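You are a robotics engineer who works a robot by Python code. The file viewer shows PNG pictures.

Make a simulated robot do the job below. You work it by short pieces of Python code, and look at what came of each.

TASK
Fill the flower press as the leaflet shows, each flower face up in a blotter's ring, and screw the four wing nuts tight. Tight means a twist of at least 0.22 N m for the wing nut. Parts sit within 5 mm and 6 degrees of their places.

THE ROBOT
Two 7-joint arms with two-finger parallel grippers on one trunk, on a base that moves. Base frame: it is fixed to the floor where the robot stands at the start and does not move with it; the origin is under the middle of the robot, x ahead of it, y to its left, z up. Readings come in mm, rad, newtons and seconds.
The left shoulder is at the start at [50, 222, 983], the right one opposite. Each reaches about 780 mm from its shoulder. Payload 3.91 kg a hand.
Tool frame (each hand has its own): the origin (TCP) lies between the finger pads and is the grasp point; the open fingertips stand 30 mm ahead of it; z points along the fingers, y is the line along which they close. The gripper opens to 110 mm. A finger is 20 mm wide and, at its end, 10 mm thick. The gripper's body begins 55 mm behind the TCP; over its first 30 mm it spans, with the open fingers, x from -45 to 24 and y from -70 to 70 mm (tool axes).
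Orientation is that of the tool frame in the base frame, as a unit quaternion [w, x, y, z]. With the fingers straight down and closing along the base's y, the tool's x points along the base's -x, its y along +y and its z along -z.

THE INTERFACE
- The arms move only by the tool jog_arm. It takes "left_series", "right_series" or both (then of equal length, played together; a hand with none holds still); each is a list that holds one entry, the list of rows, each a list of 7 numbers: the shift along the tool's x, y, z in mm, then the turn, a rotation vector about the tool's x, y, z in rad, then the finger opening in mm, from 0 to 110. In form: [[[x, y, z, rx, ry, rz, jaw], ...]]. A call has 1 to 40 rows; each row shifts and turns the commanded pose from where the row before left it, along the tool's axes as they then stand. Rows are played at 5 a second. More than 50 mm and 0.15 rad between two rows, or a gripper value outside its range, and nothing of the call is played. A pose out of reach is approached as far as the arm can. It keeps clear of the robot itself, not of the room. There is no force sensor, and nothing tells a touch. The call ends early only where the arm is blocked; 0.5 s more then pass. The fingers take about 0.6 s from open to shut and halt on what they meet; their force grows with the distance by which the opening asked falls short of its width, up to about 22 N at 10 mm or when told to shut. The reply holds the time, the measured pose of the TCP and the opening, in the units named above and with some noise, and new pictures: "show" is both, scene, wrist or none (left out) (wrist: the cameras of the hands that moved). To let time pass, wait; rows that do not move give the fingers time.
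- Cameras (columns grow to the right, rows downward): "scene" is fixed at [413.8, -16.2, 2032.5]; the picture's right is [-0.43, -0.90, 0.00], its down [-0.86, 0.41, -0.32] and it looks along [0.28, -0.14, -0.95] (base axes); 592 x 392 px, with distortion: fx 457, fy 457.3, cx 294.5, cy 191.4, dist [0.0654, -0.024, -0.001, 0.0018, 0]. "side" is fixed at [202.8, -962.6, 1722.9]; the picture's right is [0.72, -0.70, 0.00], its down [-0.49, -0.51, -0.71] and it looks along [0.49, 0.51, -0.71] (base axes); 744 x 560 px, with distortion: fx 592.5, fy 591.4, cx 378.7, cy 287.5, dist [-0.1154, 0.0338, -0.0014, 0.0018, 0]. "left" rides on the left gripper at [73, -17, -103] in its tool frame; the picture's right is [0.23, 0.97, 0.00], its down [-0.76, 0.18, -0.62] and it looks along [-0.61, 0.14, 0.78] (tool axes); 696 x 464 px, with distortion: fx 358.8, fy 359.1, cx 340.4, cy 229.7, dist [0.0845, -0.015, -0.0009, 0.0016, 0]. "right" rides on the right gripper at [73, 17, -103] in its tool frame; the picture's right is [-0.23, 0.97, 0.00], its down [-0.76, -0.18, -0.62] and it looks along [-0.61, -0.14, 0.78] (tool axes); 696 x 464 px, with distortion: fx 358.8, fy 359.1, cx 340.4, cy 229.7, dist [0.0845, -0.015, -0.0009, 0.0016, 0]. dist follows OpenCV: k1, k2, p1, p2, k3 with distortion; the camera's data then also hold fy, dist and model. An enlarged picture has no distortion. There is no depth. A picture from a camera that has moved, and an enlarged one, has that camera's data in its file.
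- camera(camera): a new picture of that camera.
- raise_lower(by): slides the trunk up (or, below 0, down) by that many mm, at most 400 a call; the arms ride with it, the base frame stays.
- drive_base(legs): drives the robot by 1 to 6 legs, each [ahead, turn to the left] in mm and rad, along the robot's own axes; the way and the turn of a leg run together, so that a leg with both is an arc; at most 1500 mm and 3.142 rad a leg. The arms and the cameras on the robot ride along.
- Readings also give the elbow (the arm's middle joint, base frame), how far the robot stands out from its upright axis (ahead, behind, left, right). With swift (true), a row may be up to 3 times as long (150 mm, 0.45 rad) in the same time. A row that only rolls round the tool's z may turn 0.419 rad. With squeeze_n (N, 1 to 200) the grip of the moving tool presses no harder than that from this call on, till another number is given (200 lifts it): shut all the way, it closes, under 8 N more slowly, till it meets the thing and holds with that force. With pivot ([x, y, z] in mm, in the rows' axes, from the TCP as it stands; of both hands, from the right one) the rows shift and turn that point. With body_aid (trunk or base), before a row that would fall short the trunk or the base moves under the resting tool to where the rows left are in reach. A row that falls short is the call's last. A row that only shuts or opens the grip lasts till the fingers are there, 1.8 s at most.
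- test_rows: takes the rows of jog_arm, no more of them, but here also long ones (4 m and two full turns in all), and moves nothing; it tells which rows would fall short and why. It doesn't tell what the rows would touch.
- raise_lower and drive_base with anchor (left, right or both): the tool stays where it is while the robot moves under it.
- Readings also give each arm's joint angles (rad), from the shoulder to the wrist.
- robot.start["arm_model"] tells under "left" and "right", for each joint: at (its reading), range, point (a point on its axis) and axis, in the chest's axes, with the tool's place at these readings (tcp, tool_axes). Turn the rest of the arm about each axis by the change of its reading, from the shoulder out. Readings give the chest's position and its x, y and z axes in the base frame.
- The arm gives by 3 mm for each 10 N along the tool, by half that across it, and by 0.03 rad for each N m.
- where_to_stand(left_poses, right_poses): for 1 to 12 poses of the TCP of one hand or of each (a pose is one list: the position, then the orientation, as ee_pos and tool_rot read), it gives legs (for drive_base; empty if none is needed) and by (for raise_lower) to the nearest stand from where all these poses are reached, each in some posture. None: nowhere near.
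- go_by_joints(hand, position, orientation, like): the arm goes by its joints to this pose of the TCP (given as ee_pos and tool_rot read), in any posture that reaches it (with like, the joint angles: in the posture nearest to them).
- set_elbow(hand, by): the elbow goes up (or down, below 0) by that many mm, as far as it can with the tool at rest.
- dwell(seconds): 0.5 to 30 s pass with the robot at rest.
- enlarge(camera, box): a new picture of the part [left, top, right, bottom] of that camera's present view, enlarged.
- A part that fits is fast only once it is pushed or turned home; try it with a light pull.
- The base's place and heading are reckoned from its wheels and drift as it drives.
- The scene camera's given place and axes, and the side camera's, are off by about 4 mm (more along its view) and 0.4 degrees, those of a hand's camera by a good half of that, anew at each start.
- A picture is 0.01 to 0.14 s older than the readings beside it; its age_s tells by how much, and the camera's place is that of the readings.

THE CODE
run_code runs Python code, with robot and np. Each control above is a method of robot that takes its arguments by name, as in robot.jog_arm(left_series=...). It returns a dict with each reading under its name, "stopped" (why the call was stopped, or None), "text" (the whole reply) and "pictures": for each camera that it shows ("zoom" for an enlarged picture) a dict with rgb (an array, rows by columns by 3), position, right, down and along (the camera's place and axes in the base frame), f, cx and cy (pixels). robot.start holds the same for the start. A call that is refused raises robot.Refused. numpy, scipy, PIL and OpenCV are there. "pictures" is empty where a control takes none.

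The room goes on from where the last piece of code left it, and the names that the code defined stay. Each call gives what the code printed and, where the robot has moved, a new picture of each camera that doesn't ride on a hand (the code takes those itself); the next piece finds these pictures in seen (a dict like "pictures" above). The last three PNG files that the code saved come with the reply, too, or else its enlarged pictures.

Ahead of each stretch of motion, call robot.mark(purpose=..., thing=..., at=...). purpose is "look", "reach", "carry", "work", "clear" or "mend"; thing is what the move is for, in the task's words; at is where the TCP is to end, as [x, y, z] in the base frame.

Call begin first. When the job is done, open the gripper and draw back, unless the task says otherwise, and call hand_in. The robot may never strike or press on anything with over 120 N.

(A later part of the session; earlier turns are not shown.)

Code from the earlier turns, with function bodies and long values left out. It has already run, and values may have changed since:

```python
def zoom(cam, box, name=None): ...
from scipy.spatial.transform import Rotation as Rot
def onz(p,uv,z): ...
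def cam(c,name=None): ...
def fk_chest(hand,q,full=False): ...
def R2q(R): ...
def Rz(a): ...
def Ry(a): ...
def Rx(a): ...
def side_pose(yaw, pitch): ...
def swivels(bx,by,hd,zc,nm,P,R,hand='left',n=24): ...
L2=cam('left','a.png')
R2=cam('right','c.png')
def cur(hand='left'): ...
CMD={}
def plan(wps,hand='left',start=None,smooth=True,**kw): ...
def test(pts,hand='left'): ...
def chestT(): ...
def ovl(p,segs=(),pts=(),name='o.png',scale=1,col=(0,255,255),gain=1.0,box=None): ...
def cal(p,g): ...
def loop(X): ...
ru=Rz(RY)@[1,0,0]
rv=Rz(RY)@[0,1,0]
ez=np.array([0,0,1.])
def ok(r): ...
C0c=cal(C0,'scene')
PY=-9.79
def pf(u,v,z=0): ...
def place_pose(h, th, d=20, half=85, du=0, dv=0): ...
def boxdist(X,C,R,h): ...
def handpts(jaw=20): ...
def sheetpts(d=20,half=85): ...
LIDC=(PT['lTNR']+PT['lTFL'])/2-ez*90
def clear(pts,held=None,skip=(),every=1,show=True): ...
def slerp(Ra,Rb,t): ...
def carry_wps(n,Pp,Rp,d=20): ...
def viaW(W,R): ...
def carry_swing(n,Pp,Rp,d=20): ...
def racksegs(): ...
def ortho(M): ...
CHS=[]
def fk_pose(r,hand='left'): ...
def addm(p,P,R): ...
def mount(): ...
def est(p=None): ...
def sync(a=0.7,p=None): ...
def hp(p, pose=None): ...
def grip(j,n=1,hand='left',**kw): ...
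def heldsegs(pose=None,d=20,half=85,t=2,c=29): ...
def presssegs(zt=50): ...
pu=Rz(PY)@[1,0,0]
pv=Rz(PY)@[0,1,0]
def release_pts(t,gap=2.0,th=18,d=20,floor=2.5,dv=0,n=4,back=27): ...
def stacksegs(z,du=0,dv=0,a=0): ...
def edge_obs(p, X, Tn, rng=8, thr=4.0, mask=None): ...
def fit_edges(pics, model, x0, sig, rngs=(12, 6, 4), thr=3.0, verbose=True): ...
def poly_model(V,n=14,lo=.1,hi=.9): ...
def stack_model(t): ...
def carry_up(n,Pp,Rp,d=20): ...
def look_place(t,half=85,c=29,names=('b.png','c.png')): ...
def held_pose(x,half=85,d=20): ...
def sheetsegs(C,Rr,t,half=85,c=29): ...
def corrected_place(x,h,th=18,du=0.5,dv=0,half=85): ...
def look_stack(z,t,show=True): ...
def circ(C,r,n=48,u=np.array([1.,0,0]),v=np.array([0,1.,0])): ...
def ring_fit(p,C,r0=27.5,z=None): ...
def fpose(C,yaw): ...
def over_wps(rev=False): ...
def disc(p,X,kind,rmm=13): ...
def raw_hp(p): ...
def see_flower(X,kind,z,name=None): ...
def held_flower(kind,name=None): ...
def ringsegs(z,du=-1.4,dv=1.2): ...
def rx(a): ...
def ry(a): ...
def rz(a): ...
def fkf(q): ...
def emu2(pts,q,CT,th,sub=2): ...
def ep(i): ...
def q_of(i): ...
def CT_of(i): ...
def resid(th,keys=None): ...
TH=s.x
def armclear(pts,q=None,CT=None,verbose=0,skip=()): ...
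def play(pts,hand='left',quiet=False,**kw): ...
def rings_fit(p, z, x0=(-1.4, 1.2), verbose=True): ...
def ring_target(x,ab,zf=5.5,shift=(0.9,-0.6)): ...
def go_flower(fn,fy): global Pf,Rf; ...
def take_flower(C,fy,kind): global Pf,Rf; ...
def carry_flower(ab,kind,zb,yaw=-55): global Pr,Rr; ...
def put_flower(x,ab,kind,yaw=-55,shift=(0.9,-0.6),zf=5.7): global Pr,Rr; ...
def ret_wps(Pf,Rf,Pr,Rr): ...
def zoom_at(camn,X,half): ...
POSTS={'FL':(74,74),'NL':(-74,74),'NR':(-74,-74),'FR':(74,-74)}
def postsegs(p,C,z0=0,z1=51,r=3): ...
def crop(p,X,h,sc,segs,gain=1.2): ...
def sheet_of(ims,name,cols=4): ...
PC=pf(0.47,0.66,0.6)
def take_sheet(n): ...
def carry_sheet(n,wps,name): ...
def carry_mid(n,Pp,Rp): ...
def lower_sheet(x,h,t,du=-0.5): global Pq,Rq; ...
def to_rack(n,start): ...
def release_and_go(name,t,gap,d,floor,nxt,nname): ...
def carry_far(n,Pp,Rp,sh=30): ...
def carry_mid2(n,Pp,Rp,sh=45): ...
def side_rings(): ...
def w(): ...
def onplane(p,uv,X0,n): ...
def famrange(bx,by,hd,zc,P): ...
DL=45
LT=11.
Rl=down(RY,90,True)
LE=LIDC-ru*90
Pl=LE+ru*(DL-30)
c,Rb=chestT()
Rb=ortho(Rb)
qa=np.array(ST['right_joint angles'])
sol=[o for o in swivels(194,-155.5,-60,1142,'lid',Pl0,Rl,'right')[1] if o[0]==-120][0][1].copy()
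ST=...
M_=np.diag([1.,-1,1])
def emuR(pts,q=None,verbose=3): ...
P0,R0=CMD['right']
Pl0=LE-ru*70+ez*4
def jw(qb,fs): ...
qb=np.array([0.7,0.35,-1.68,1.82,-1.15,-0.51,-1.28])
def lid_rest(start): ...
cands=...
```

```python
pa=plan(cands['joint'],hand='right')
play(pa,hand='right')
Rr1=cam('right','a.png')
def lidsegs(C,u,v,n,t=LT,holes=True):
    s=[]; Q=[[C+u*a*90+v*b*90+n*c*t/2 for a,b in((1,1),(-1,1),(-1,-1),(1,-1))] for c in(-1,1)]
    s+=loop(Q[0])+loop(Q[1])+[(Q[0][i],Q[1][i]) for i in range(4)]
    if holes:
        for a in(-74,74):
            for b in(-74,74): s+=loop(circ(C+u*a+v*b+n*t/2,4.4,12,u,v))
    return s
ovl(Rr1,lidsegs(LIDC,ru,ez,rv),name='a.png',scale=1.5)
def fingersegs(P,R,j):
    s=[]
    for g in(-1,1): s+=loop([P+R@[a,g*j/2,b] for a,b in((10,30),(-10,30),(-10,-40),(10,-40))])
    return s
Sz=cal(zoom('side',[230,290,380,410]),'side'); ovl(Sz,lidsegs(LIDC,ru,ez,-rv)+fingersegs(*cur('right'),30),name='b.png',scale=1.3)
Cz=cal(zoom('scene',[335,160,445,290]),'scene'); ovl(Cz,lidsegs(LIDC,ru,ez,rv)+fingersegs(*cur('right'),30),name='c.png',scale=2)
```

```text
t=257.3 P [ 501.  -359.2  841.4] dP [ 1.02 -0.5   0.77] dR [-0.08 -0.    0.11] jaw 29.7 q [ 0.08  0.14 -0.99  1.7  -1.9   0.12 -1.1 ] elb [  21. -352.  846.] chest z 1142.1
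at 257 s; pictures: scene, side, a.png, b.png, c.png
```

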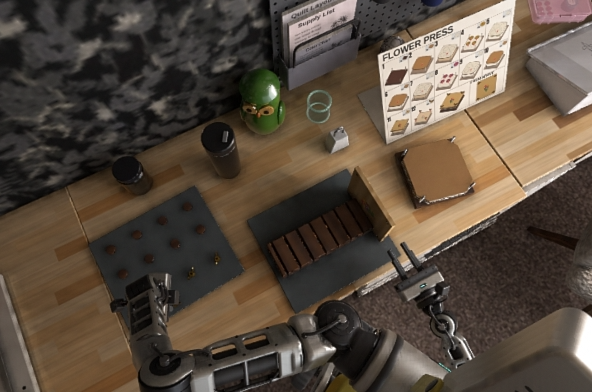

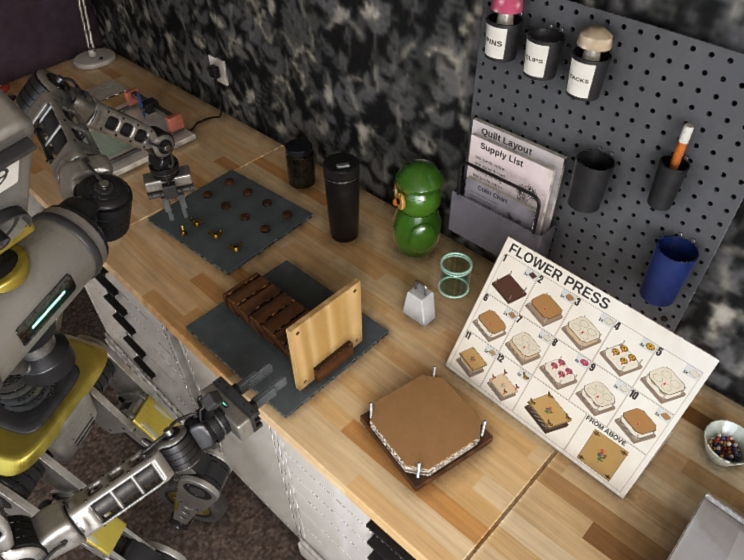

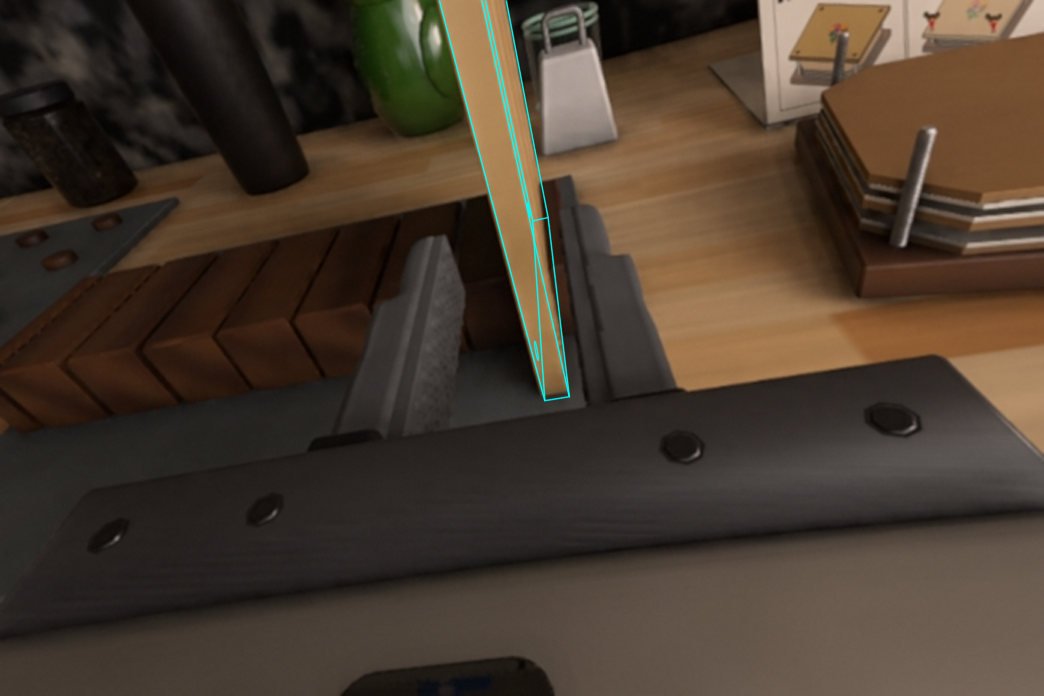

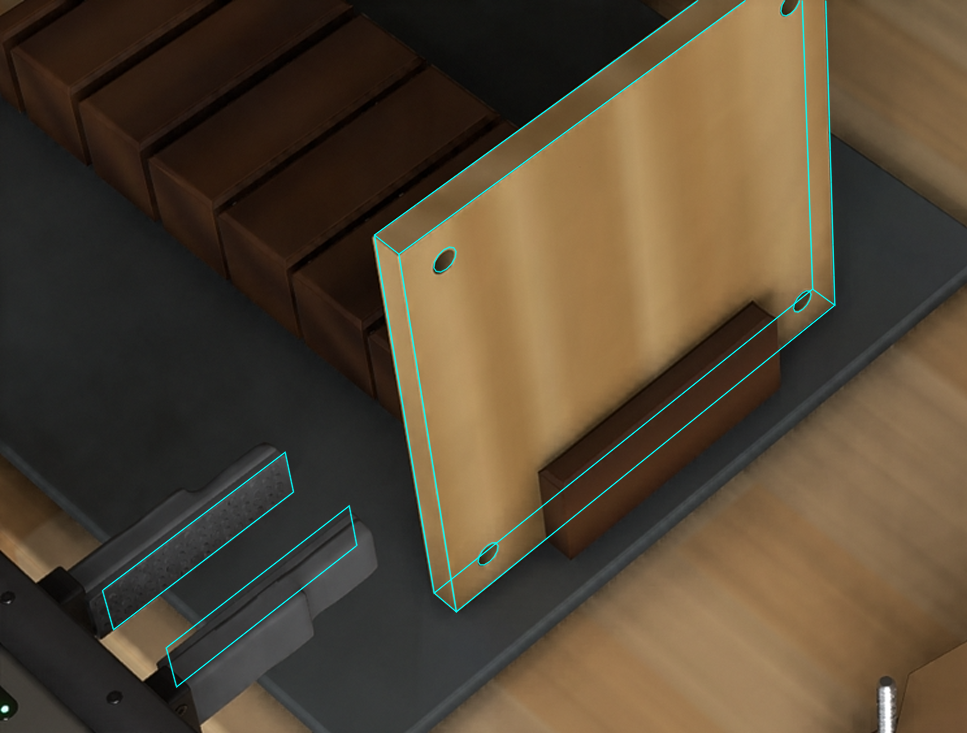

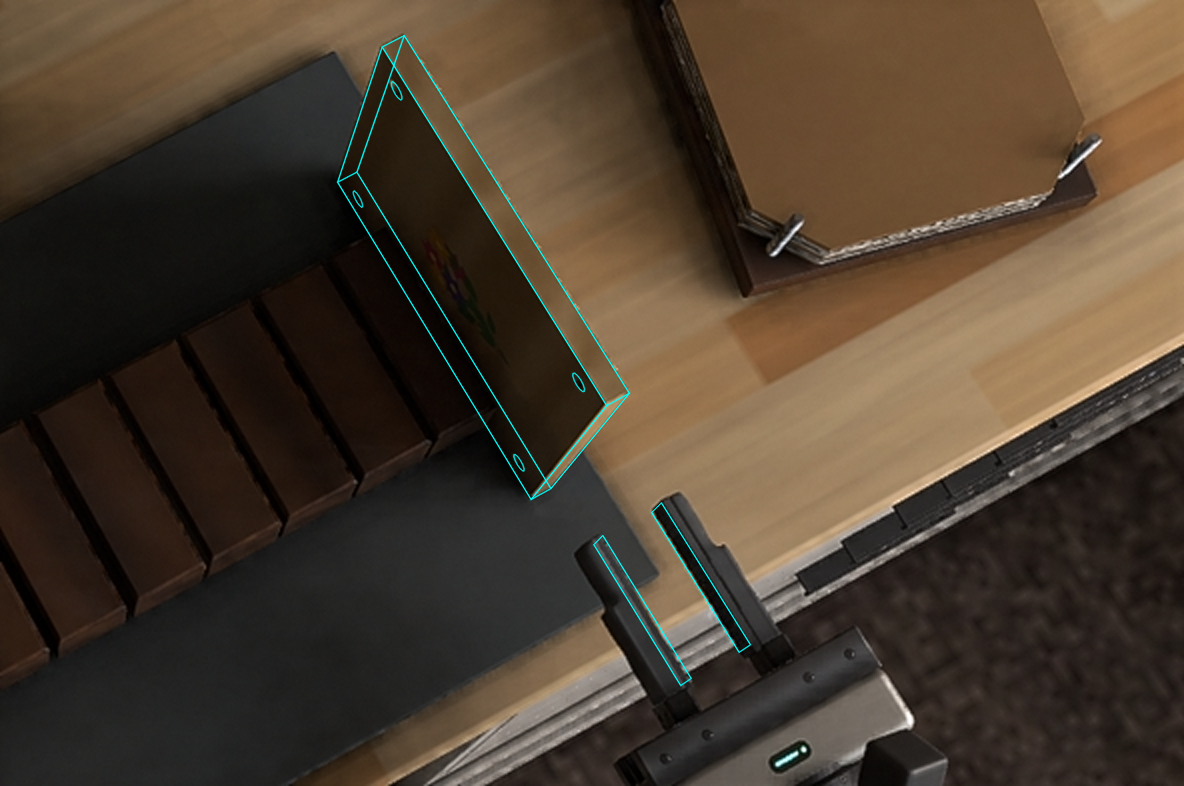

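```python
def syncR(a=0.7):
    CHS.append((np.array(ST['chest position'],float),np.array(ST['chest axes'],float).T))
    P1,R1=cur('right'); P2,R2=fk_pose(ST,'right'); P=(P1+P2)/2; R=slerp(R1,R2,.5); P0,R0=CMD['right']
    print('syncR',P-P0,np.degrees(Rot.from_matrix(R@R0.T).as_rotvec())); CMD['right']=(P0+a*(P-P0),slerp(R0,R,a))
syncR()
play(plan([(Pl,Rl)],hand='right',v=35,acc=12),hand='right'); r=grip(0,2,hand='right')
Rt=side_pose(PY,3); Pt=pf(-75,0,52)
robot.mark(purpose='carry',thing='lid (top board)',at=[float(v) for v in Pt])
if 8<r['right_opening']<13:
    play(plan([(Pl+ez*52,Rl)],hand='right',v=20,acc=7),hand='right')
    P,R=CMD['right']; Cl=P+R[:,2]*(120-DL)
    ovl(cal(zoom('side',[250,240,400,400]),'side'),lidsegs(Cl,R[:,2],R[:,0],R[:,1]),name='b.png',scale=1.3)
```

```text
syncR [ 0.71 -1.08  0.86] [-0.13 -0.01  0.04]
t=258.8 P [ 583.  -353.2  835.9] dP [-1.86  0.97 -0.73] dR [-0.16 -0.    0.03] jaw 29.7 q [ 0.33 -0.04 -1.16  1.36 -1.95 -0.05 -0.91] elb [ 105. -383.  862.] chest z 1140.8
t=259.5 P [ 583.2 -353.   835.9] dP [-1.66  1.17 -0.73] dR [-0.08 -0.    0.11] jaw 11.8 q [ 0.34 -0.05 -1.16  1.36 -1.95 -0.04 -0.91] elb [ 105. -383.  862.] chest z 1140.8
t=262.2 P [ 583.3 -354.   887.5] dP [-1.56  0.17 -1.13] dR [0.16 0.17 0.03] jaw 11.8 q [ 0.65  0.05 -1.48  1.54 -0.92 -0.35 -1.56] elb [ 124. -469.  903.] chest z 1141.1
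at 262 s; pictures: scene, side, b.png
```

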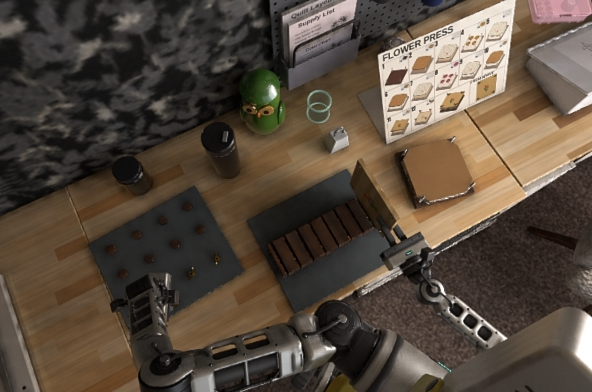

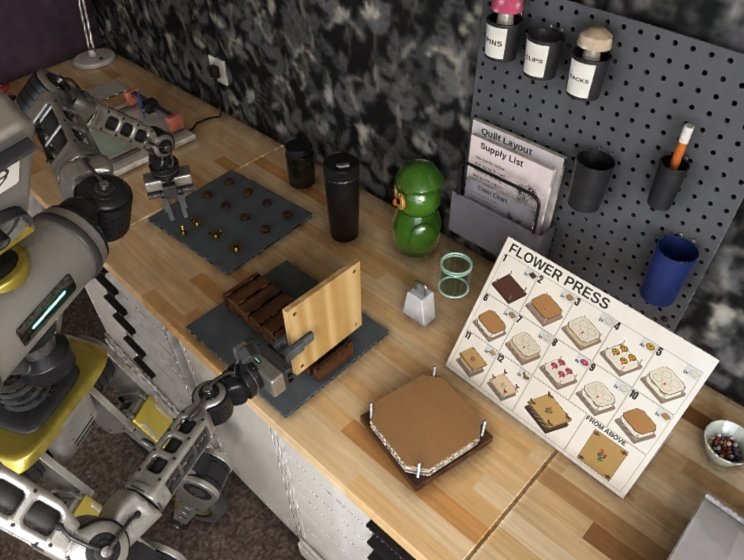

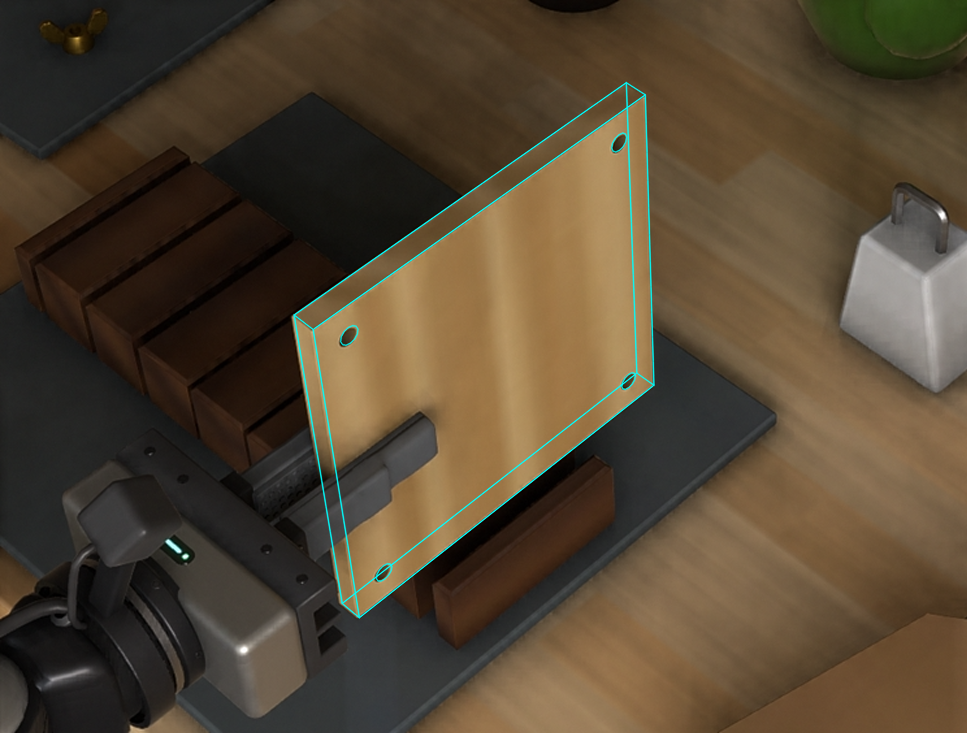

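```python
LT=12.
def lid_tcp(hf,th=3,du=0,dv=0):
    R=side_pose(PY,th); C=pf(du,dv,hf+LT/2+90*np.sin(np.radians(th))); return C-R[:,2]*(120-DL),R
Ph,Rt=lid_tcp(59)
pb=plan([(Pl+ez*80-rv*60-ru*8,slerp(Rl,Rt,.3)),(Ph+ez*40+pv*45,slerp(Rl,Rt,.9)),(Ph,Rt)],hand='right',w=0.13)
G_=np.array([(a,b,c+120-DL) for a in np.linspace(-90,90,10) for c in np.linspace(-90,90,10) for b in(-6,6)])
for P,R,j in pb:
    X=P+G_@R.T; U=(X-PC)@Rz(PY); m=(np.abs(U[:,:2]).max(1)<100); H=P+(handpts(12)*[1,-1,1])@R.T
    print(P.round(),'over press',U[m,2].min().round(1) if m.any() else None,'low',X[:,2].min().round(),'hand',H[H[:,0]>470,2].min().round(),end=' | ')
print(); o=emuR(pb+plan([lid_tcp(37)],hand='right',start=pb[-1]),verbose=3); r=test(pb+[(*lid_tcp(37),0)],'right')
```

```text
[ 584. -359.  893.] over press None low 802.0 hand 819.0 | [ 582. -370.  900.] over press None low 810.0 hand 824.0 | [ 581. -385.  909.] over press None low 820.0 hand 831.0 | [ 580. -401.  915.] over press None low 828.0 hand 837.0 | [ 580. -417.  917.] over press None low 834.0 hand 839.0 | [ 582. -432.  916.] over press 228.2 low 838.0 hand 840.0 | [ 587. -446.  913.] over press 188.4 low 842.0 hand 841.0 | [ 594. -460.  909.] over press 166.2 low 845.0 hand 836.0 | [ 602. -475.  903.] over press 145.6 low 848.0 hand 831.0 | [ 609. -490.  896.] over press 128.1 low 850.0 hand 827.0 | [ 615. -507.  888.] over press 118.6 low 850.0 hand 821.0 | [ 619. -527.  878.] over press 103.1 low 848.0 hand 815.0 | [ 618. -551.  863.] over press 86.8 low 841.0 hand 805.0 | [ 614. -572.  842.] over press 67.7 low 825.0 hand 788.0 | [ 611. -583.  832.] over press 59.0 low 817.0 hand 780.0 | 
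1 [ 584. -359.  893.] [ 0.65  0.06 -1.46  1.55 -0.91 -0.34 -1.54] E [ 123. -467.  906.] W [ 394. -368.  892.] 0.0
4 [ 580. -401.  915.] [ 0.65  0.1  -1.35  1.59 -0.77 -0.31 -1.36] E [ 111. -475.  907.] W [ 390. -400.  911.] 0.0
7 [ 587. -446.  913.] [ 0.6   0.08 -1.21  1.51 -0.67 -0.22 -1.16] E [ 111. -465.  900.] W [ 398. -434.  909.] 0.0
10 [ 609. -490.  896.] [ 0.59 -0.01 -1.07  1.31 -0.57 -0.1  -0.97] E [ 132. -450.  899.] W [ 420. -468.  896.] 0.0
13 [ 618. -551.  863.] [ 0.64 -0.07 -0.96  1.04 -0.45  0.06 -0.76] E [ 153. -452.  910.] W [ 431. -521.  870.] 0.0
16 [ 611. -583.  821.] [ 0.65 -0.13 -0.85  0.77 -0.42  0.26 -0.77] E [ 169. -445.  915.] W [ 424. -551.  831.] 0.0
17 [ 611. -583.  810.] [ 0.65 -0.16 -0.81  0.7  -0.42  0.31 -0.82] E [ 176. -440.  917.] W [ 424. -551.  820.] 0.0
16 rows: every row is in reach
at 262 s; pictures: scene, side
```

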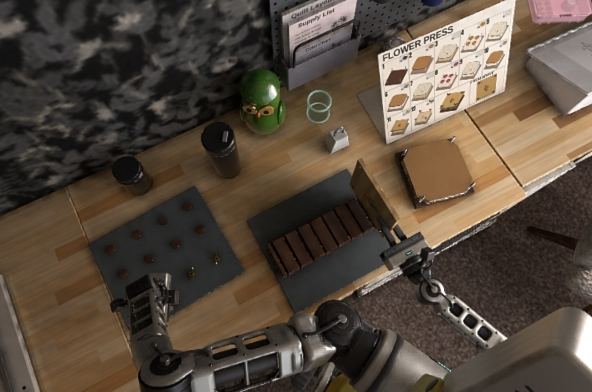

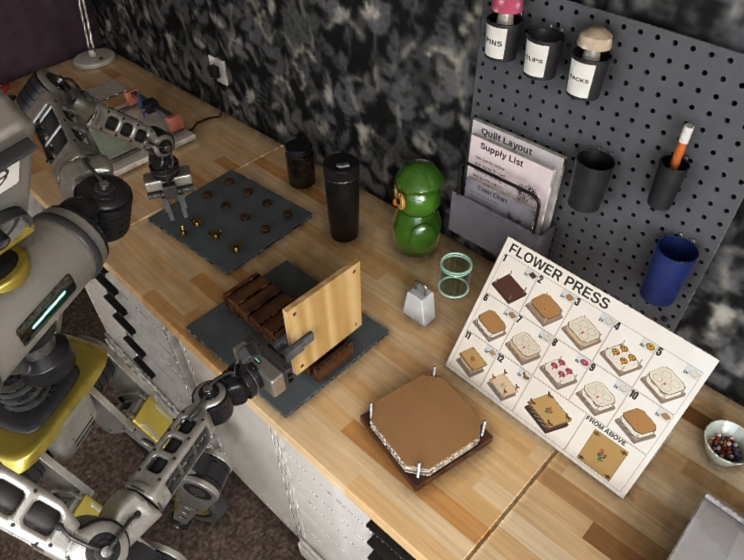

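```python
Ph,Rt=lid_tcp(64)
pb=plan([(Pl+ez*80-rv*60-ru*8,slerp(Rl,Rt,.3)),(Ph+ez*36+pv*45,slerp(Rl,Rt,.9)),(Ph,Rt)],hand='right',w=0.13)
play(pb,hand='right')
def hole_centres(C,Rr,pics,show=True):
    # dark hole mouths on the lid's top face
    out={}; ims=[]
    for k,(a,b) in POSTS.items():
        X=C+Rr[:,2]*a-Rr[:,0]*b-Rr[:,1]*LT/2; ob=[]
        for camn,half in (('side',40),('scene',28)):
            p=zoom_at(camn,X,half); ob.append(p)
        out[k]=(X,ob)
    return out
def lid_now():
    P,R=CMD['right']; return P+R[:,2]*(120-DL),R
def lid_model(C0,R0):
    def m(x,p):
        C=C0+pu*x[0]+pv*x[1]+ez*x[2]; Rr=R0@Ry(-x[3])@Rx(x[4])@Rz(x[5]); u,v,n=Rr[:,2],-Rr[:,0],-Rr[:,1]
        X,T=poly_model(np.array([C+u*a*90+v*b*90+n*LT/2 for a,b in((1,1),(-1,1),(-1,-1),(1,-1))]),30,.04,.96)
        Xs=[X];Ts=[T]
        for a,b in POSTS.values():
            an=np.arange(16)*np.pi/8; Xs.append(C+u*a+v*b+n*LT/2+x[6]*(np.outer(np.cos(an),u)+np.outer(np.sin(an),v))); Ts.append(np.outer(-np.sin(an),u)+np.outer(np.cos(an),v))
        return np.vstack(Xs),np.vstack(Ts)
    return m
def look_lid(C0,R0,rngs=(10,5,3),sig=(4,4,3,2,1.5,1.5,.3)):
    S=cal(zoom('side',[355,335,510,485]),'side'); Cc=cal(zoom('scene',[392,122,497,214]),'scene')
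    x=fit_edges([S,Cc],lid_model(C0,R0),[0,0,0,0,0,0,4.2],sig,rngs=rngs)
    C=C0+pu*x[0]+pv*x[1]+ez*x[2]; Rr=R0@Ry(-x[3])@Rx(x[4])@Rz(x[5])
    for k,(a,b) in POSTS.items(): print(k,'hole underside from post axis',Rz(-PY)@(C+Rr[:,2]*a-Rr[:,0]*b+Rr[:,1]*LT/2-pf(a,b)))
    sg=lidsegs(C,Rr[:,2],Rr[:,0],-Rr[:,1],LT); sg=sg[4:8]+sg[12:]
    ovl(S,sg,name='b.png',scale=1.5); ovl(Cc,sg,name='c.png',scale=2); return C,Rr
Cl,Rlid=look_lid(*lid_now()); Rr2=cam('right','a.png')
```

```text
t=265.7 P [ 609.7 -583.5  835.8] dP [-1.77 -0.51 -1.04] dR [-0.49  0.03 -0.07] jaw 11.8 q [ 0.67 -0.08 -0.93  0.86 -0.3   0.19 -0.81] elb [ 160. -459.  917.] chest z 1141.1
fit [-1.21 -3.19 -2.94 -0.19  0.22 -0.12  4.05] n [177, 165] med 0.63
FL hole underside from post axis [-1.35 -3.44 62.03]
NL hole underside from post axis [-1.17 -2.95 69.2 ]
NR hole underside from post axis [-1.65 -2.95 69.53]
FR hole underside from post axis [-1.82 -3.44 62.36]
at 266 s; pictures: scene, side, b.png, c.png, a.png
```

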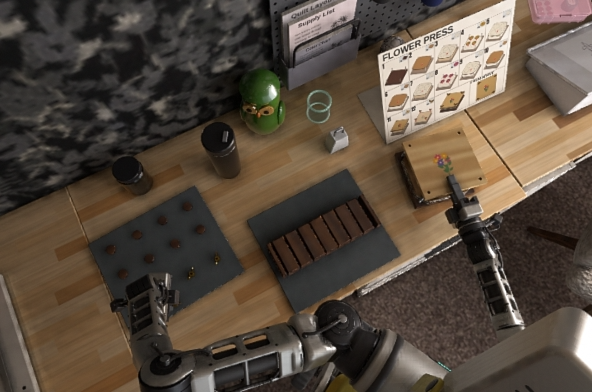

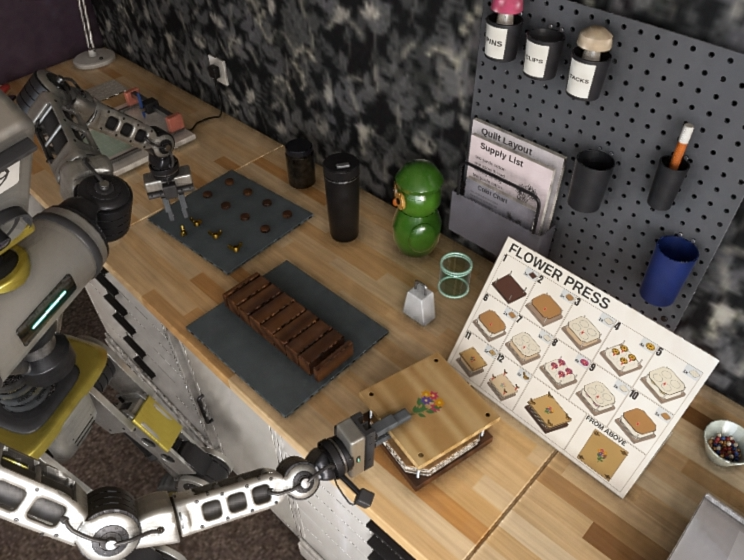

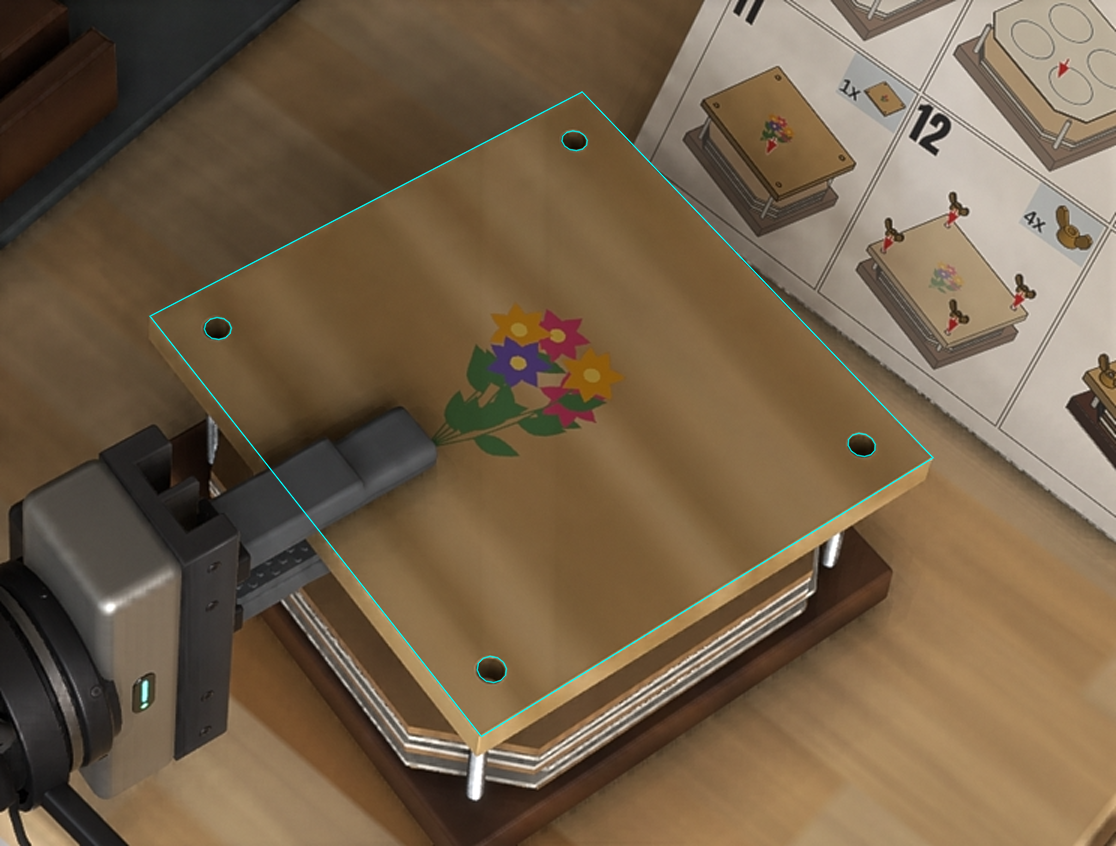

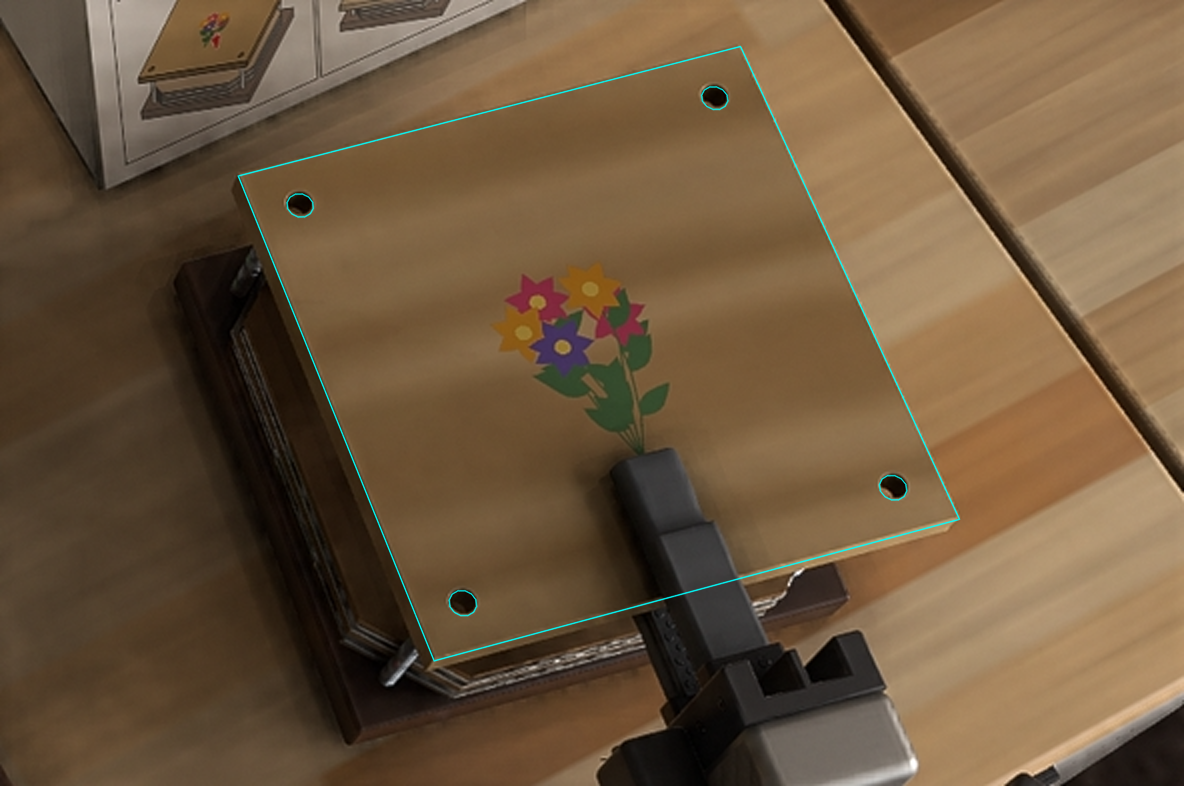

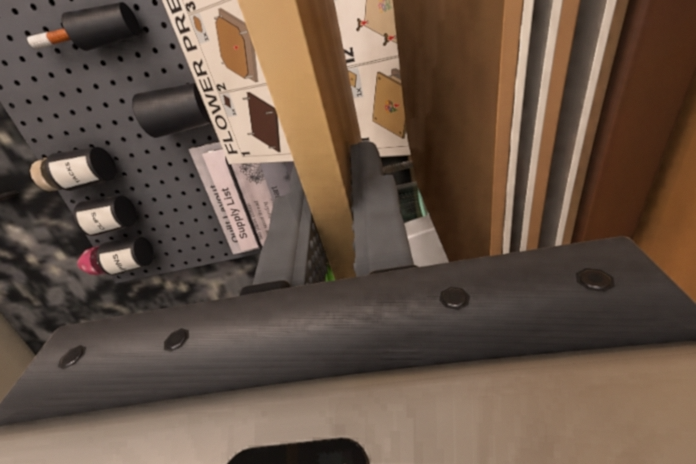

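```python
def lid_move(C,Rr,hfar,th,du=0,dv=0,**kw):
    # bring the lid (measured at C,Rr) so that the far holes' underside is at hfar
    P,R=CMD['right']; Rt=side_pose(PY,th); Ct=pf(du,dv,hfar+LT/2+74*np.sin(np.radians(th))); D=Rt@Rr.T
    return Ct+D@(P-C),D@R,Ct,Rt
Pq,Rq,Ct,Rtt=lid_move(Cl,Rlid,53.0,2.2)
play(plan([(Pq,Rq)],hand='right',v=6,acc=3),hand='right')
Cl,Rlid=look_lid(Ct,Rtt,rngs=(6,4,3))
```

```text
t=266.6 P [ 613.2 -581.   826.4] dP [ 0.12 -0.71  0.23] dR [-0.15  0.19 -0.2 ] jaw 11.8 q [ 0.66 -0.12 -0.89  0.8  -0.31  0.24 -0.84] elb [ 167. -447.  916.] chest z 1141.1
fit [ 0.54 -0.17  0.42 -0.22 -0.38  0.09  4.03] n [178, 160] med 0.53
FL hole underside from post axis [ 0.49 -0.45 53.04]
NL hole underside from post axis [ 0.65  0.13 59.69]
NR hole underside from post axis [ 0.06  0.13 59.49]
FR hole underside from post axis [-0.09 -0.45 52.84]
at 267 s; pictures: scene, side, b.png, c.png
```

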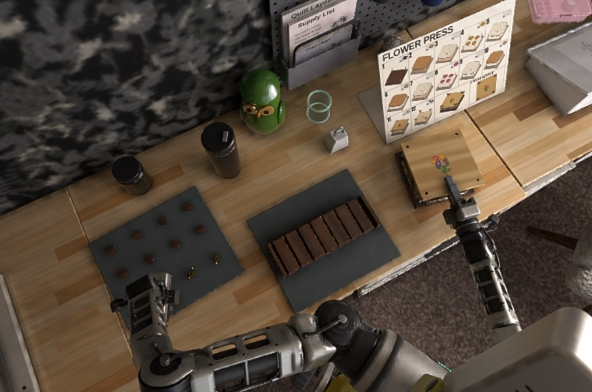

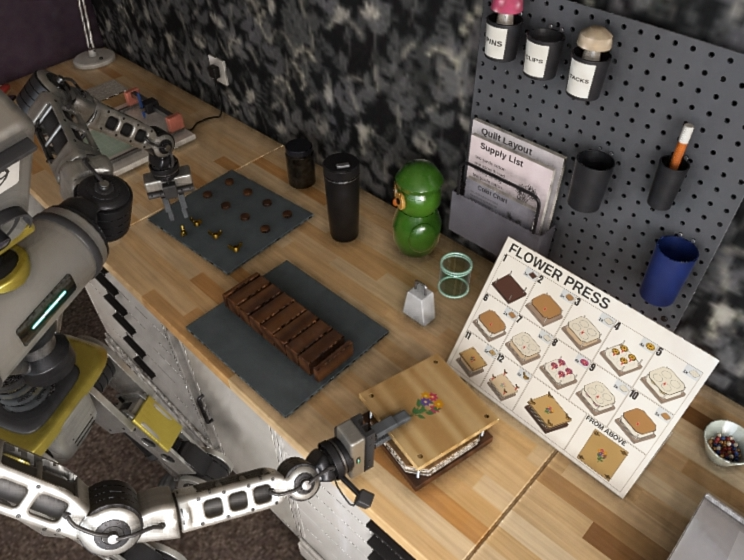

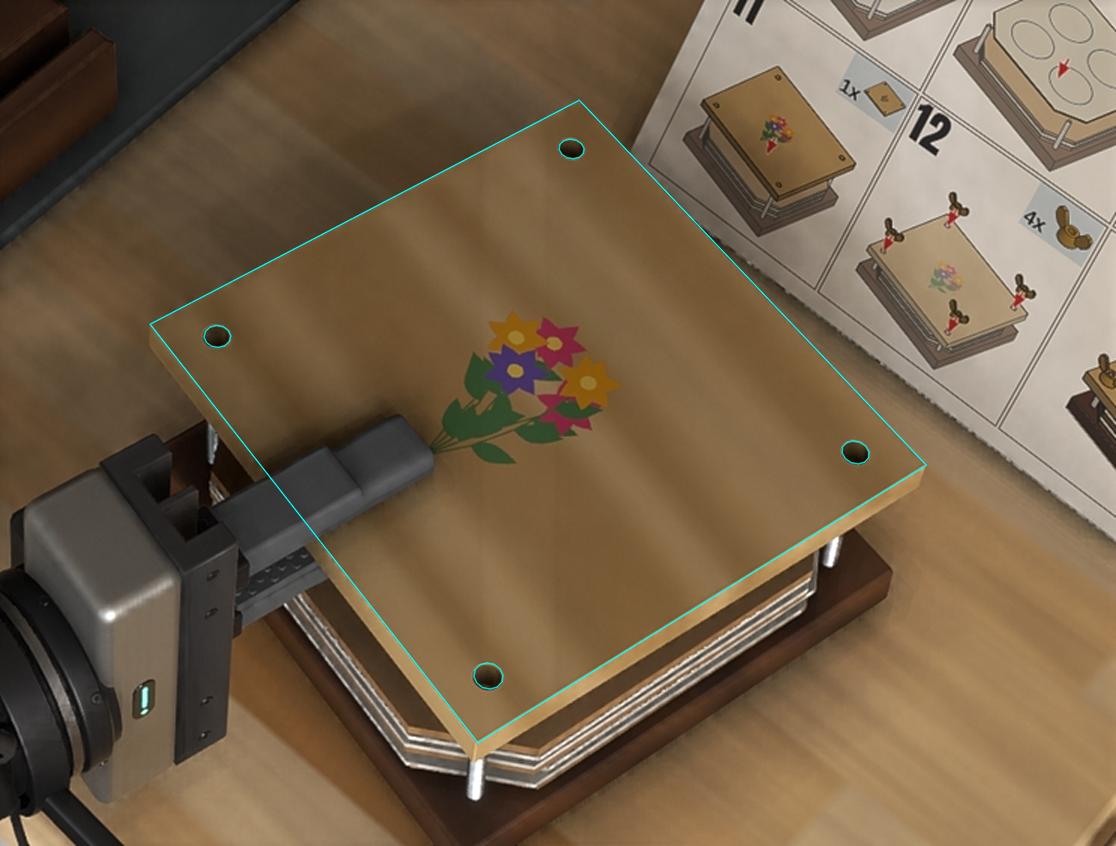

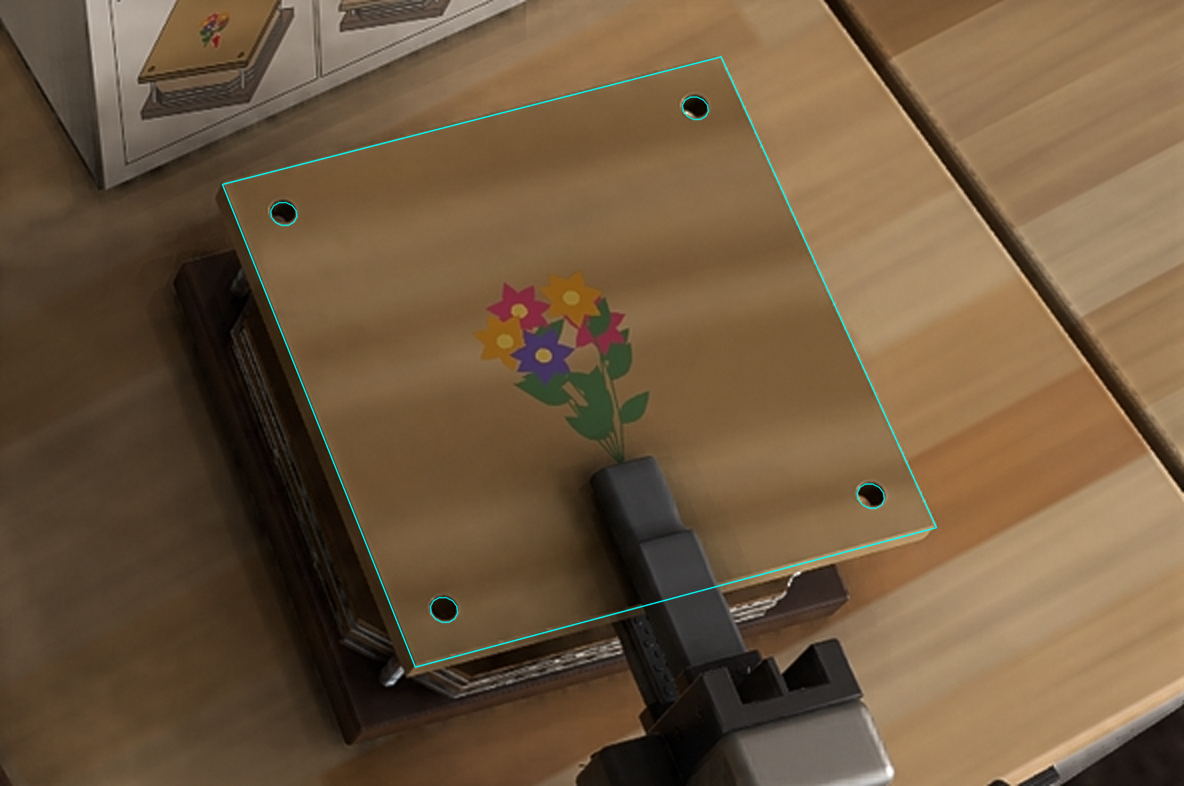

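```python
P,R=CMD['right']; dl=-pu*0.3+pv*0.2-ez*14.3
play(plan([(P+dl,R)],hand='right',v=3.5,acc=3),hand='right')
Cl,Rlid=look_lid(Cl+dl,Rlid,rngs=(8,4,3))
Rr3=zoom('right',[240,0,620,290],'a.png')
```

```text
t=268.2 P [ 612.4 -580.1  811.9] dP [-0.42 -0.05  0.03] dR [-0.15  0.19 -0.2 ] jaw 11.8 q [ 0.65 -0.15 -0.85  0.72 -0.32  0.29 -0.88] elb [ 173. -440.  917.] chest z 1141.1
fit [ 0.07 -0.04  1.1  -0.   -0.   -0.    4.08] n [177, 158] med 0.53
FL hole underside from post axis [ 0.27 -0.3  39.83]
NL hole underside from post axis [ 0.42  0.29 46.49]
NR hole underside from post axis [-0.18  0.29 46.3 ]
FR hole underside from post axis [-0.33 -0.3  39.64]
at 268 s; pictures: scene, side, b.png, c.png, a.png
```

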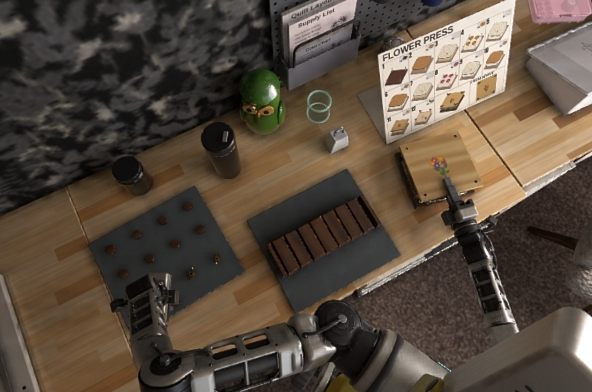

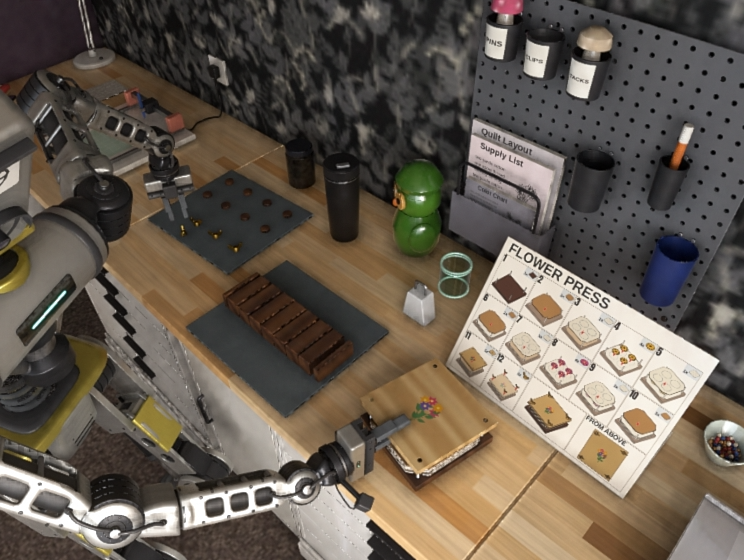

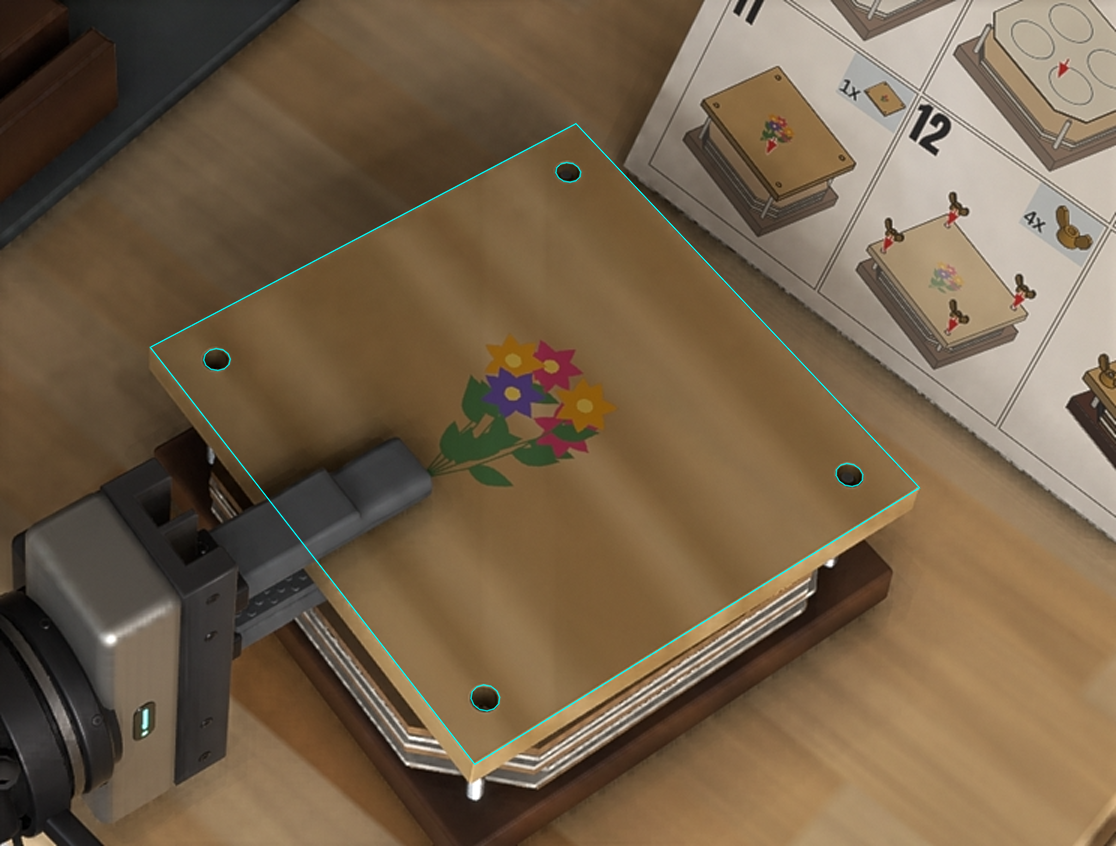

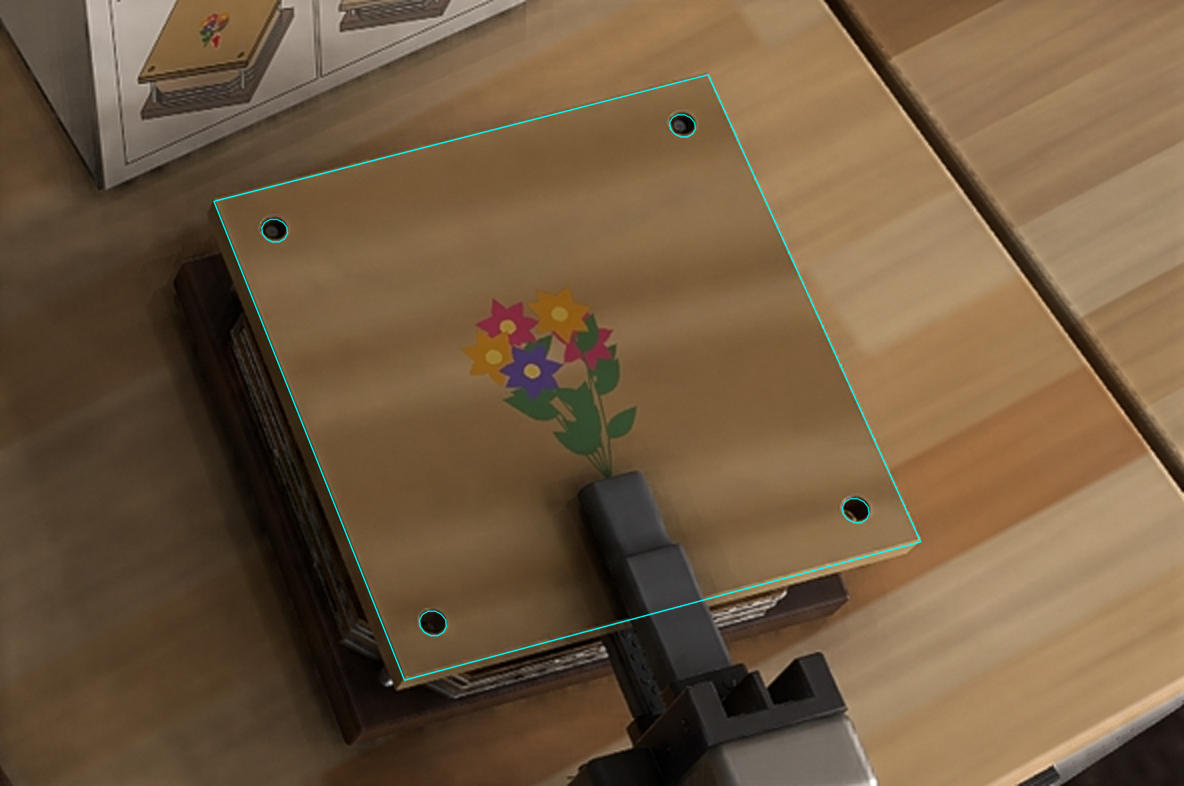

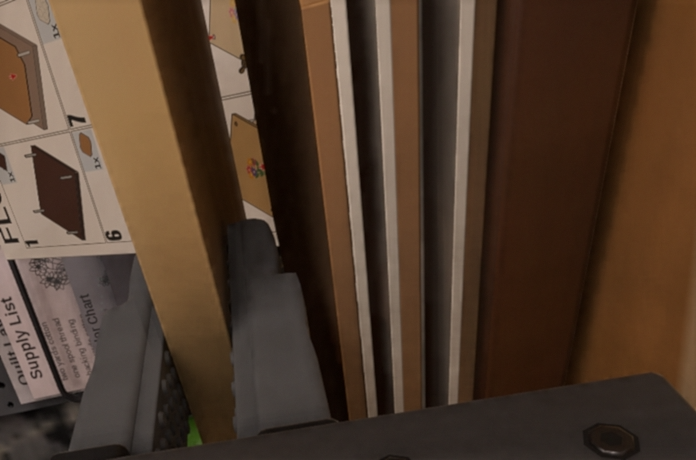

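```python
P,R=CMD['right']
robot.mark(purpose='clear',thing='lid (top board)',at=[float(v) for v in P-pu*110+ez*20])
pts=[(P+ez*0.3,R,15.2),(P+ez*0.6,R,18.5),(P+ez*0.6,R,18.5)]
for b,dz,j in ((5,.6,18.5),(15,.6,18.5),(27,0,18.5),(38,-1,19),(48,-2,20),(58,-2,22)): pts.append((P-pu*b+ez*dz,R,j))
pts+=plan([(P-pu*85+ez*4,R,30),(P-pu*125+ez*25,R,40)],hand='right',start=pts[-1],v=30)
if ok(test(pts,'right')):
    play(pts,hand='right')
    Cl,Rlid=look_lid(pf(0,0,27.7+6),side_pose(PY,0))
    Rr4=cam('right','a.png')
```

```text
13 rows: every row is in reach
t=272.4 P [ 489.3 -560.   835.3] dP [-0.34 -1.21 -1.57] dR [-0.31  0.26 -0.15] jaw 40.2 q [ 0.42  0.32 -0.96  1.48 -0.29  0.04 -0.76] elb [  24. -462.  883.] chest z 1141.1
fit [-1.75  0.58 -0.89 -0.12 -0.03 -0.12  1.02] n [147, 164] med 0.48
FL hole underside from post axis [-1.6   0.41 26.62]
NL hole underside from post axis [-1.6   0.72 26.7 ]
NR hole underside from post axis [-1.91  0.72 27.01]
FR hole underside from post axis [-1.91  0.41 26.92]
at 272 s; pictures: scene, side, b.png, c.png, a.png
```

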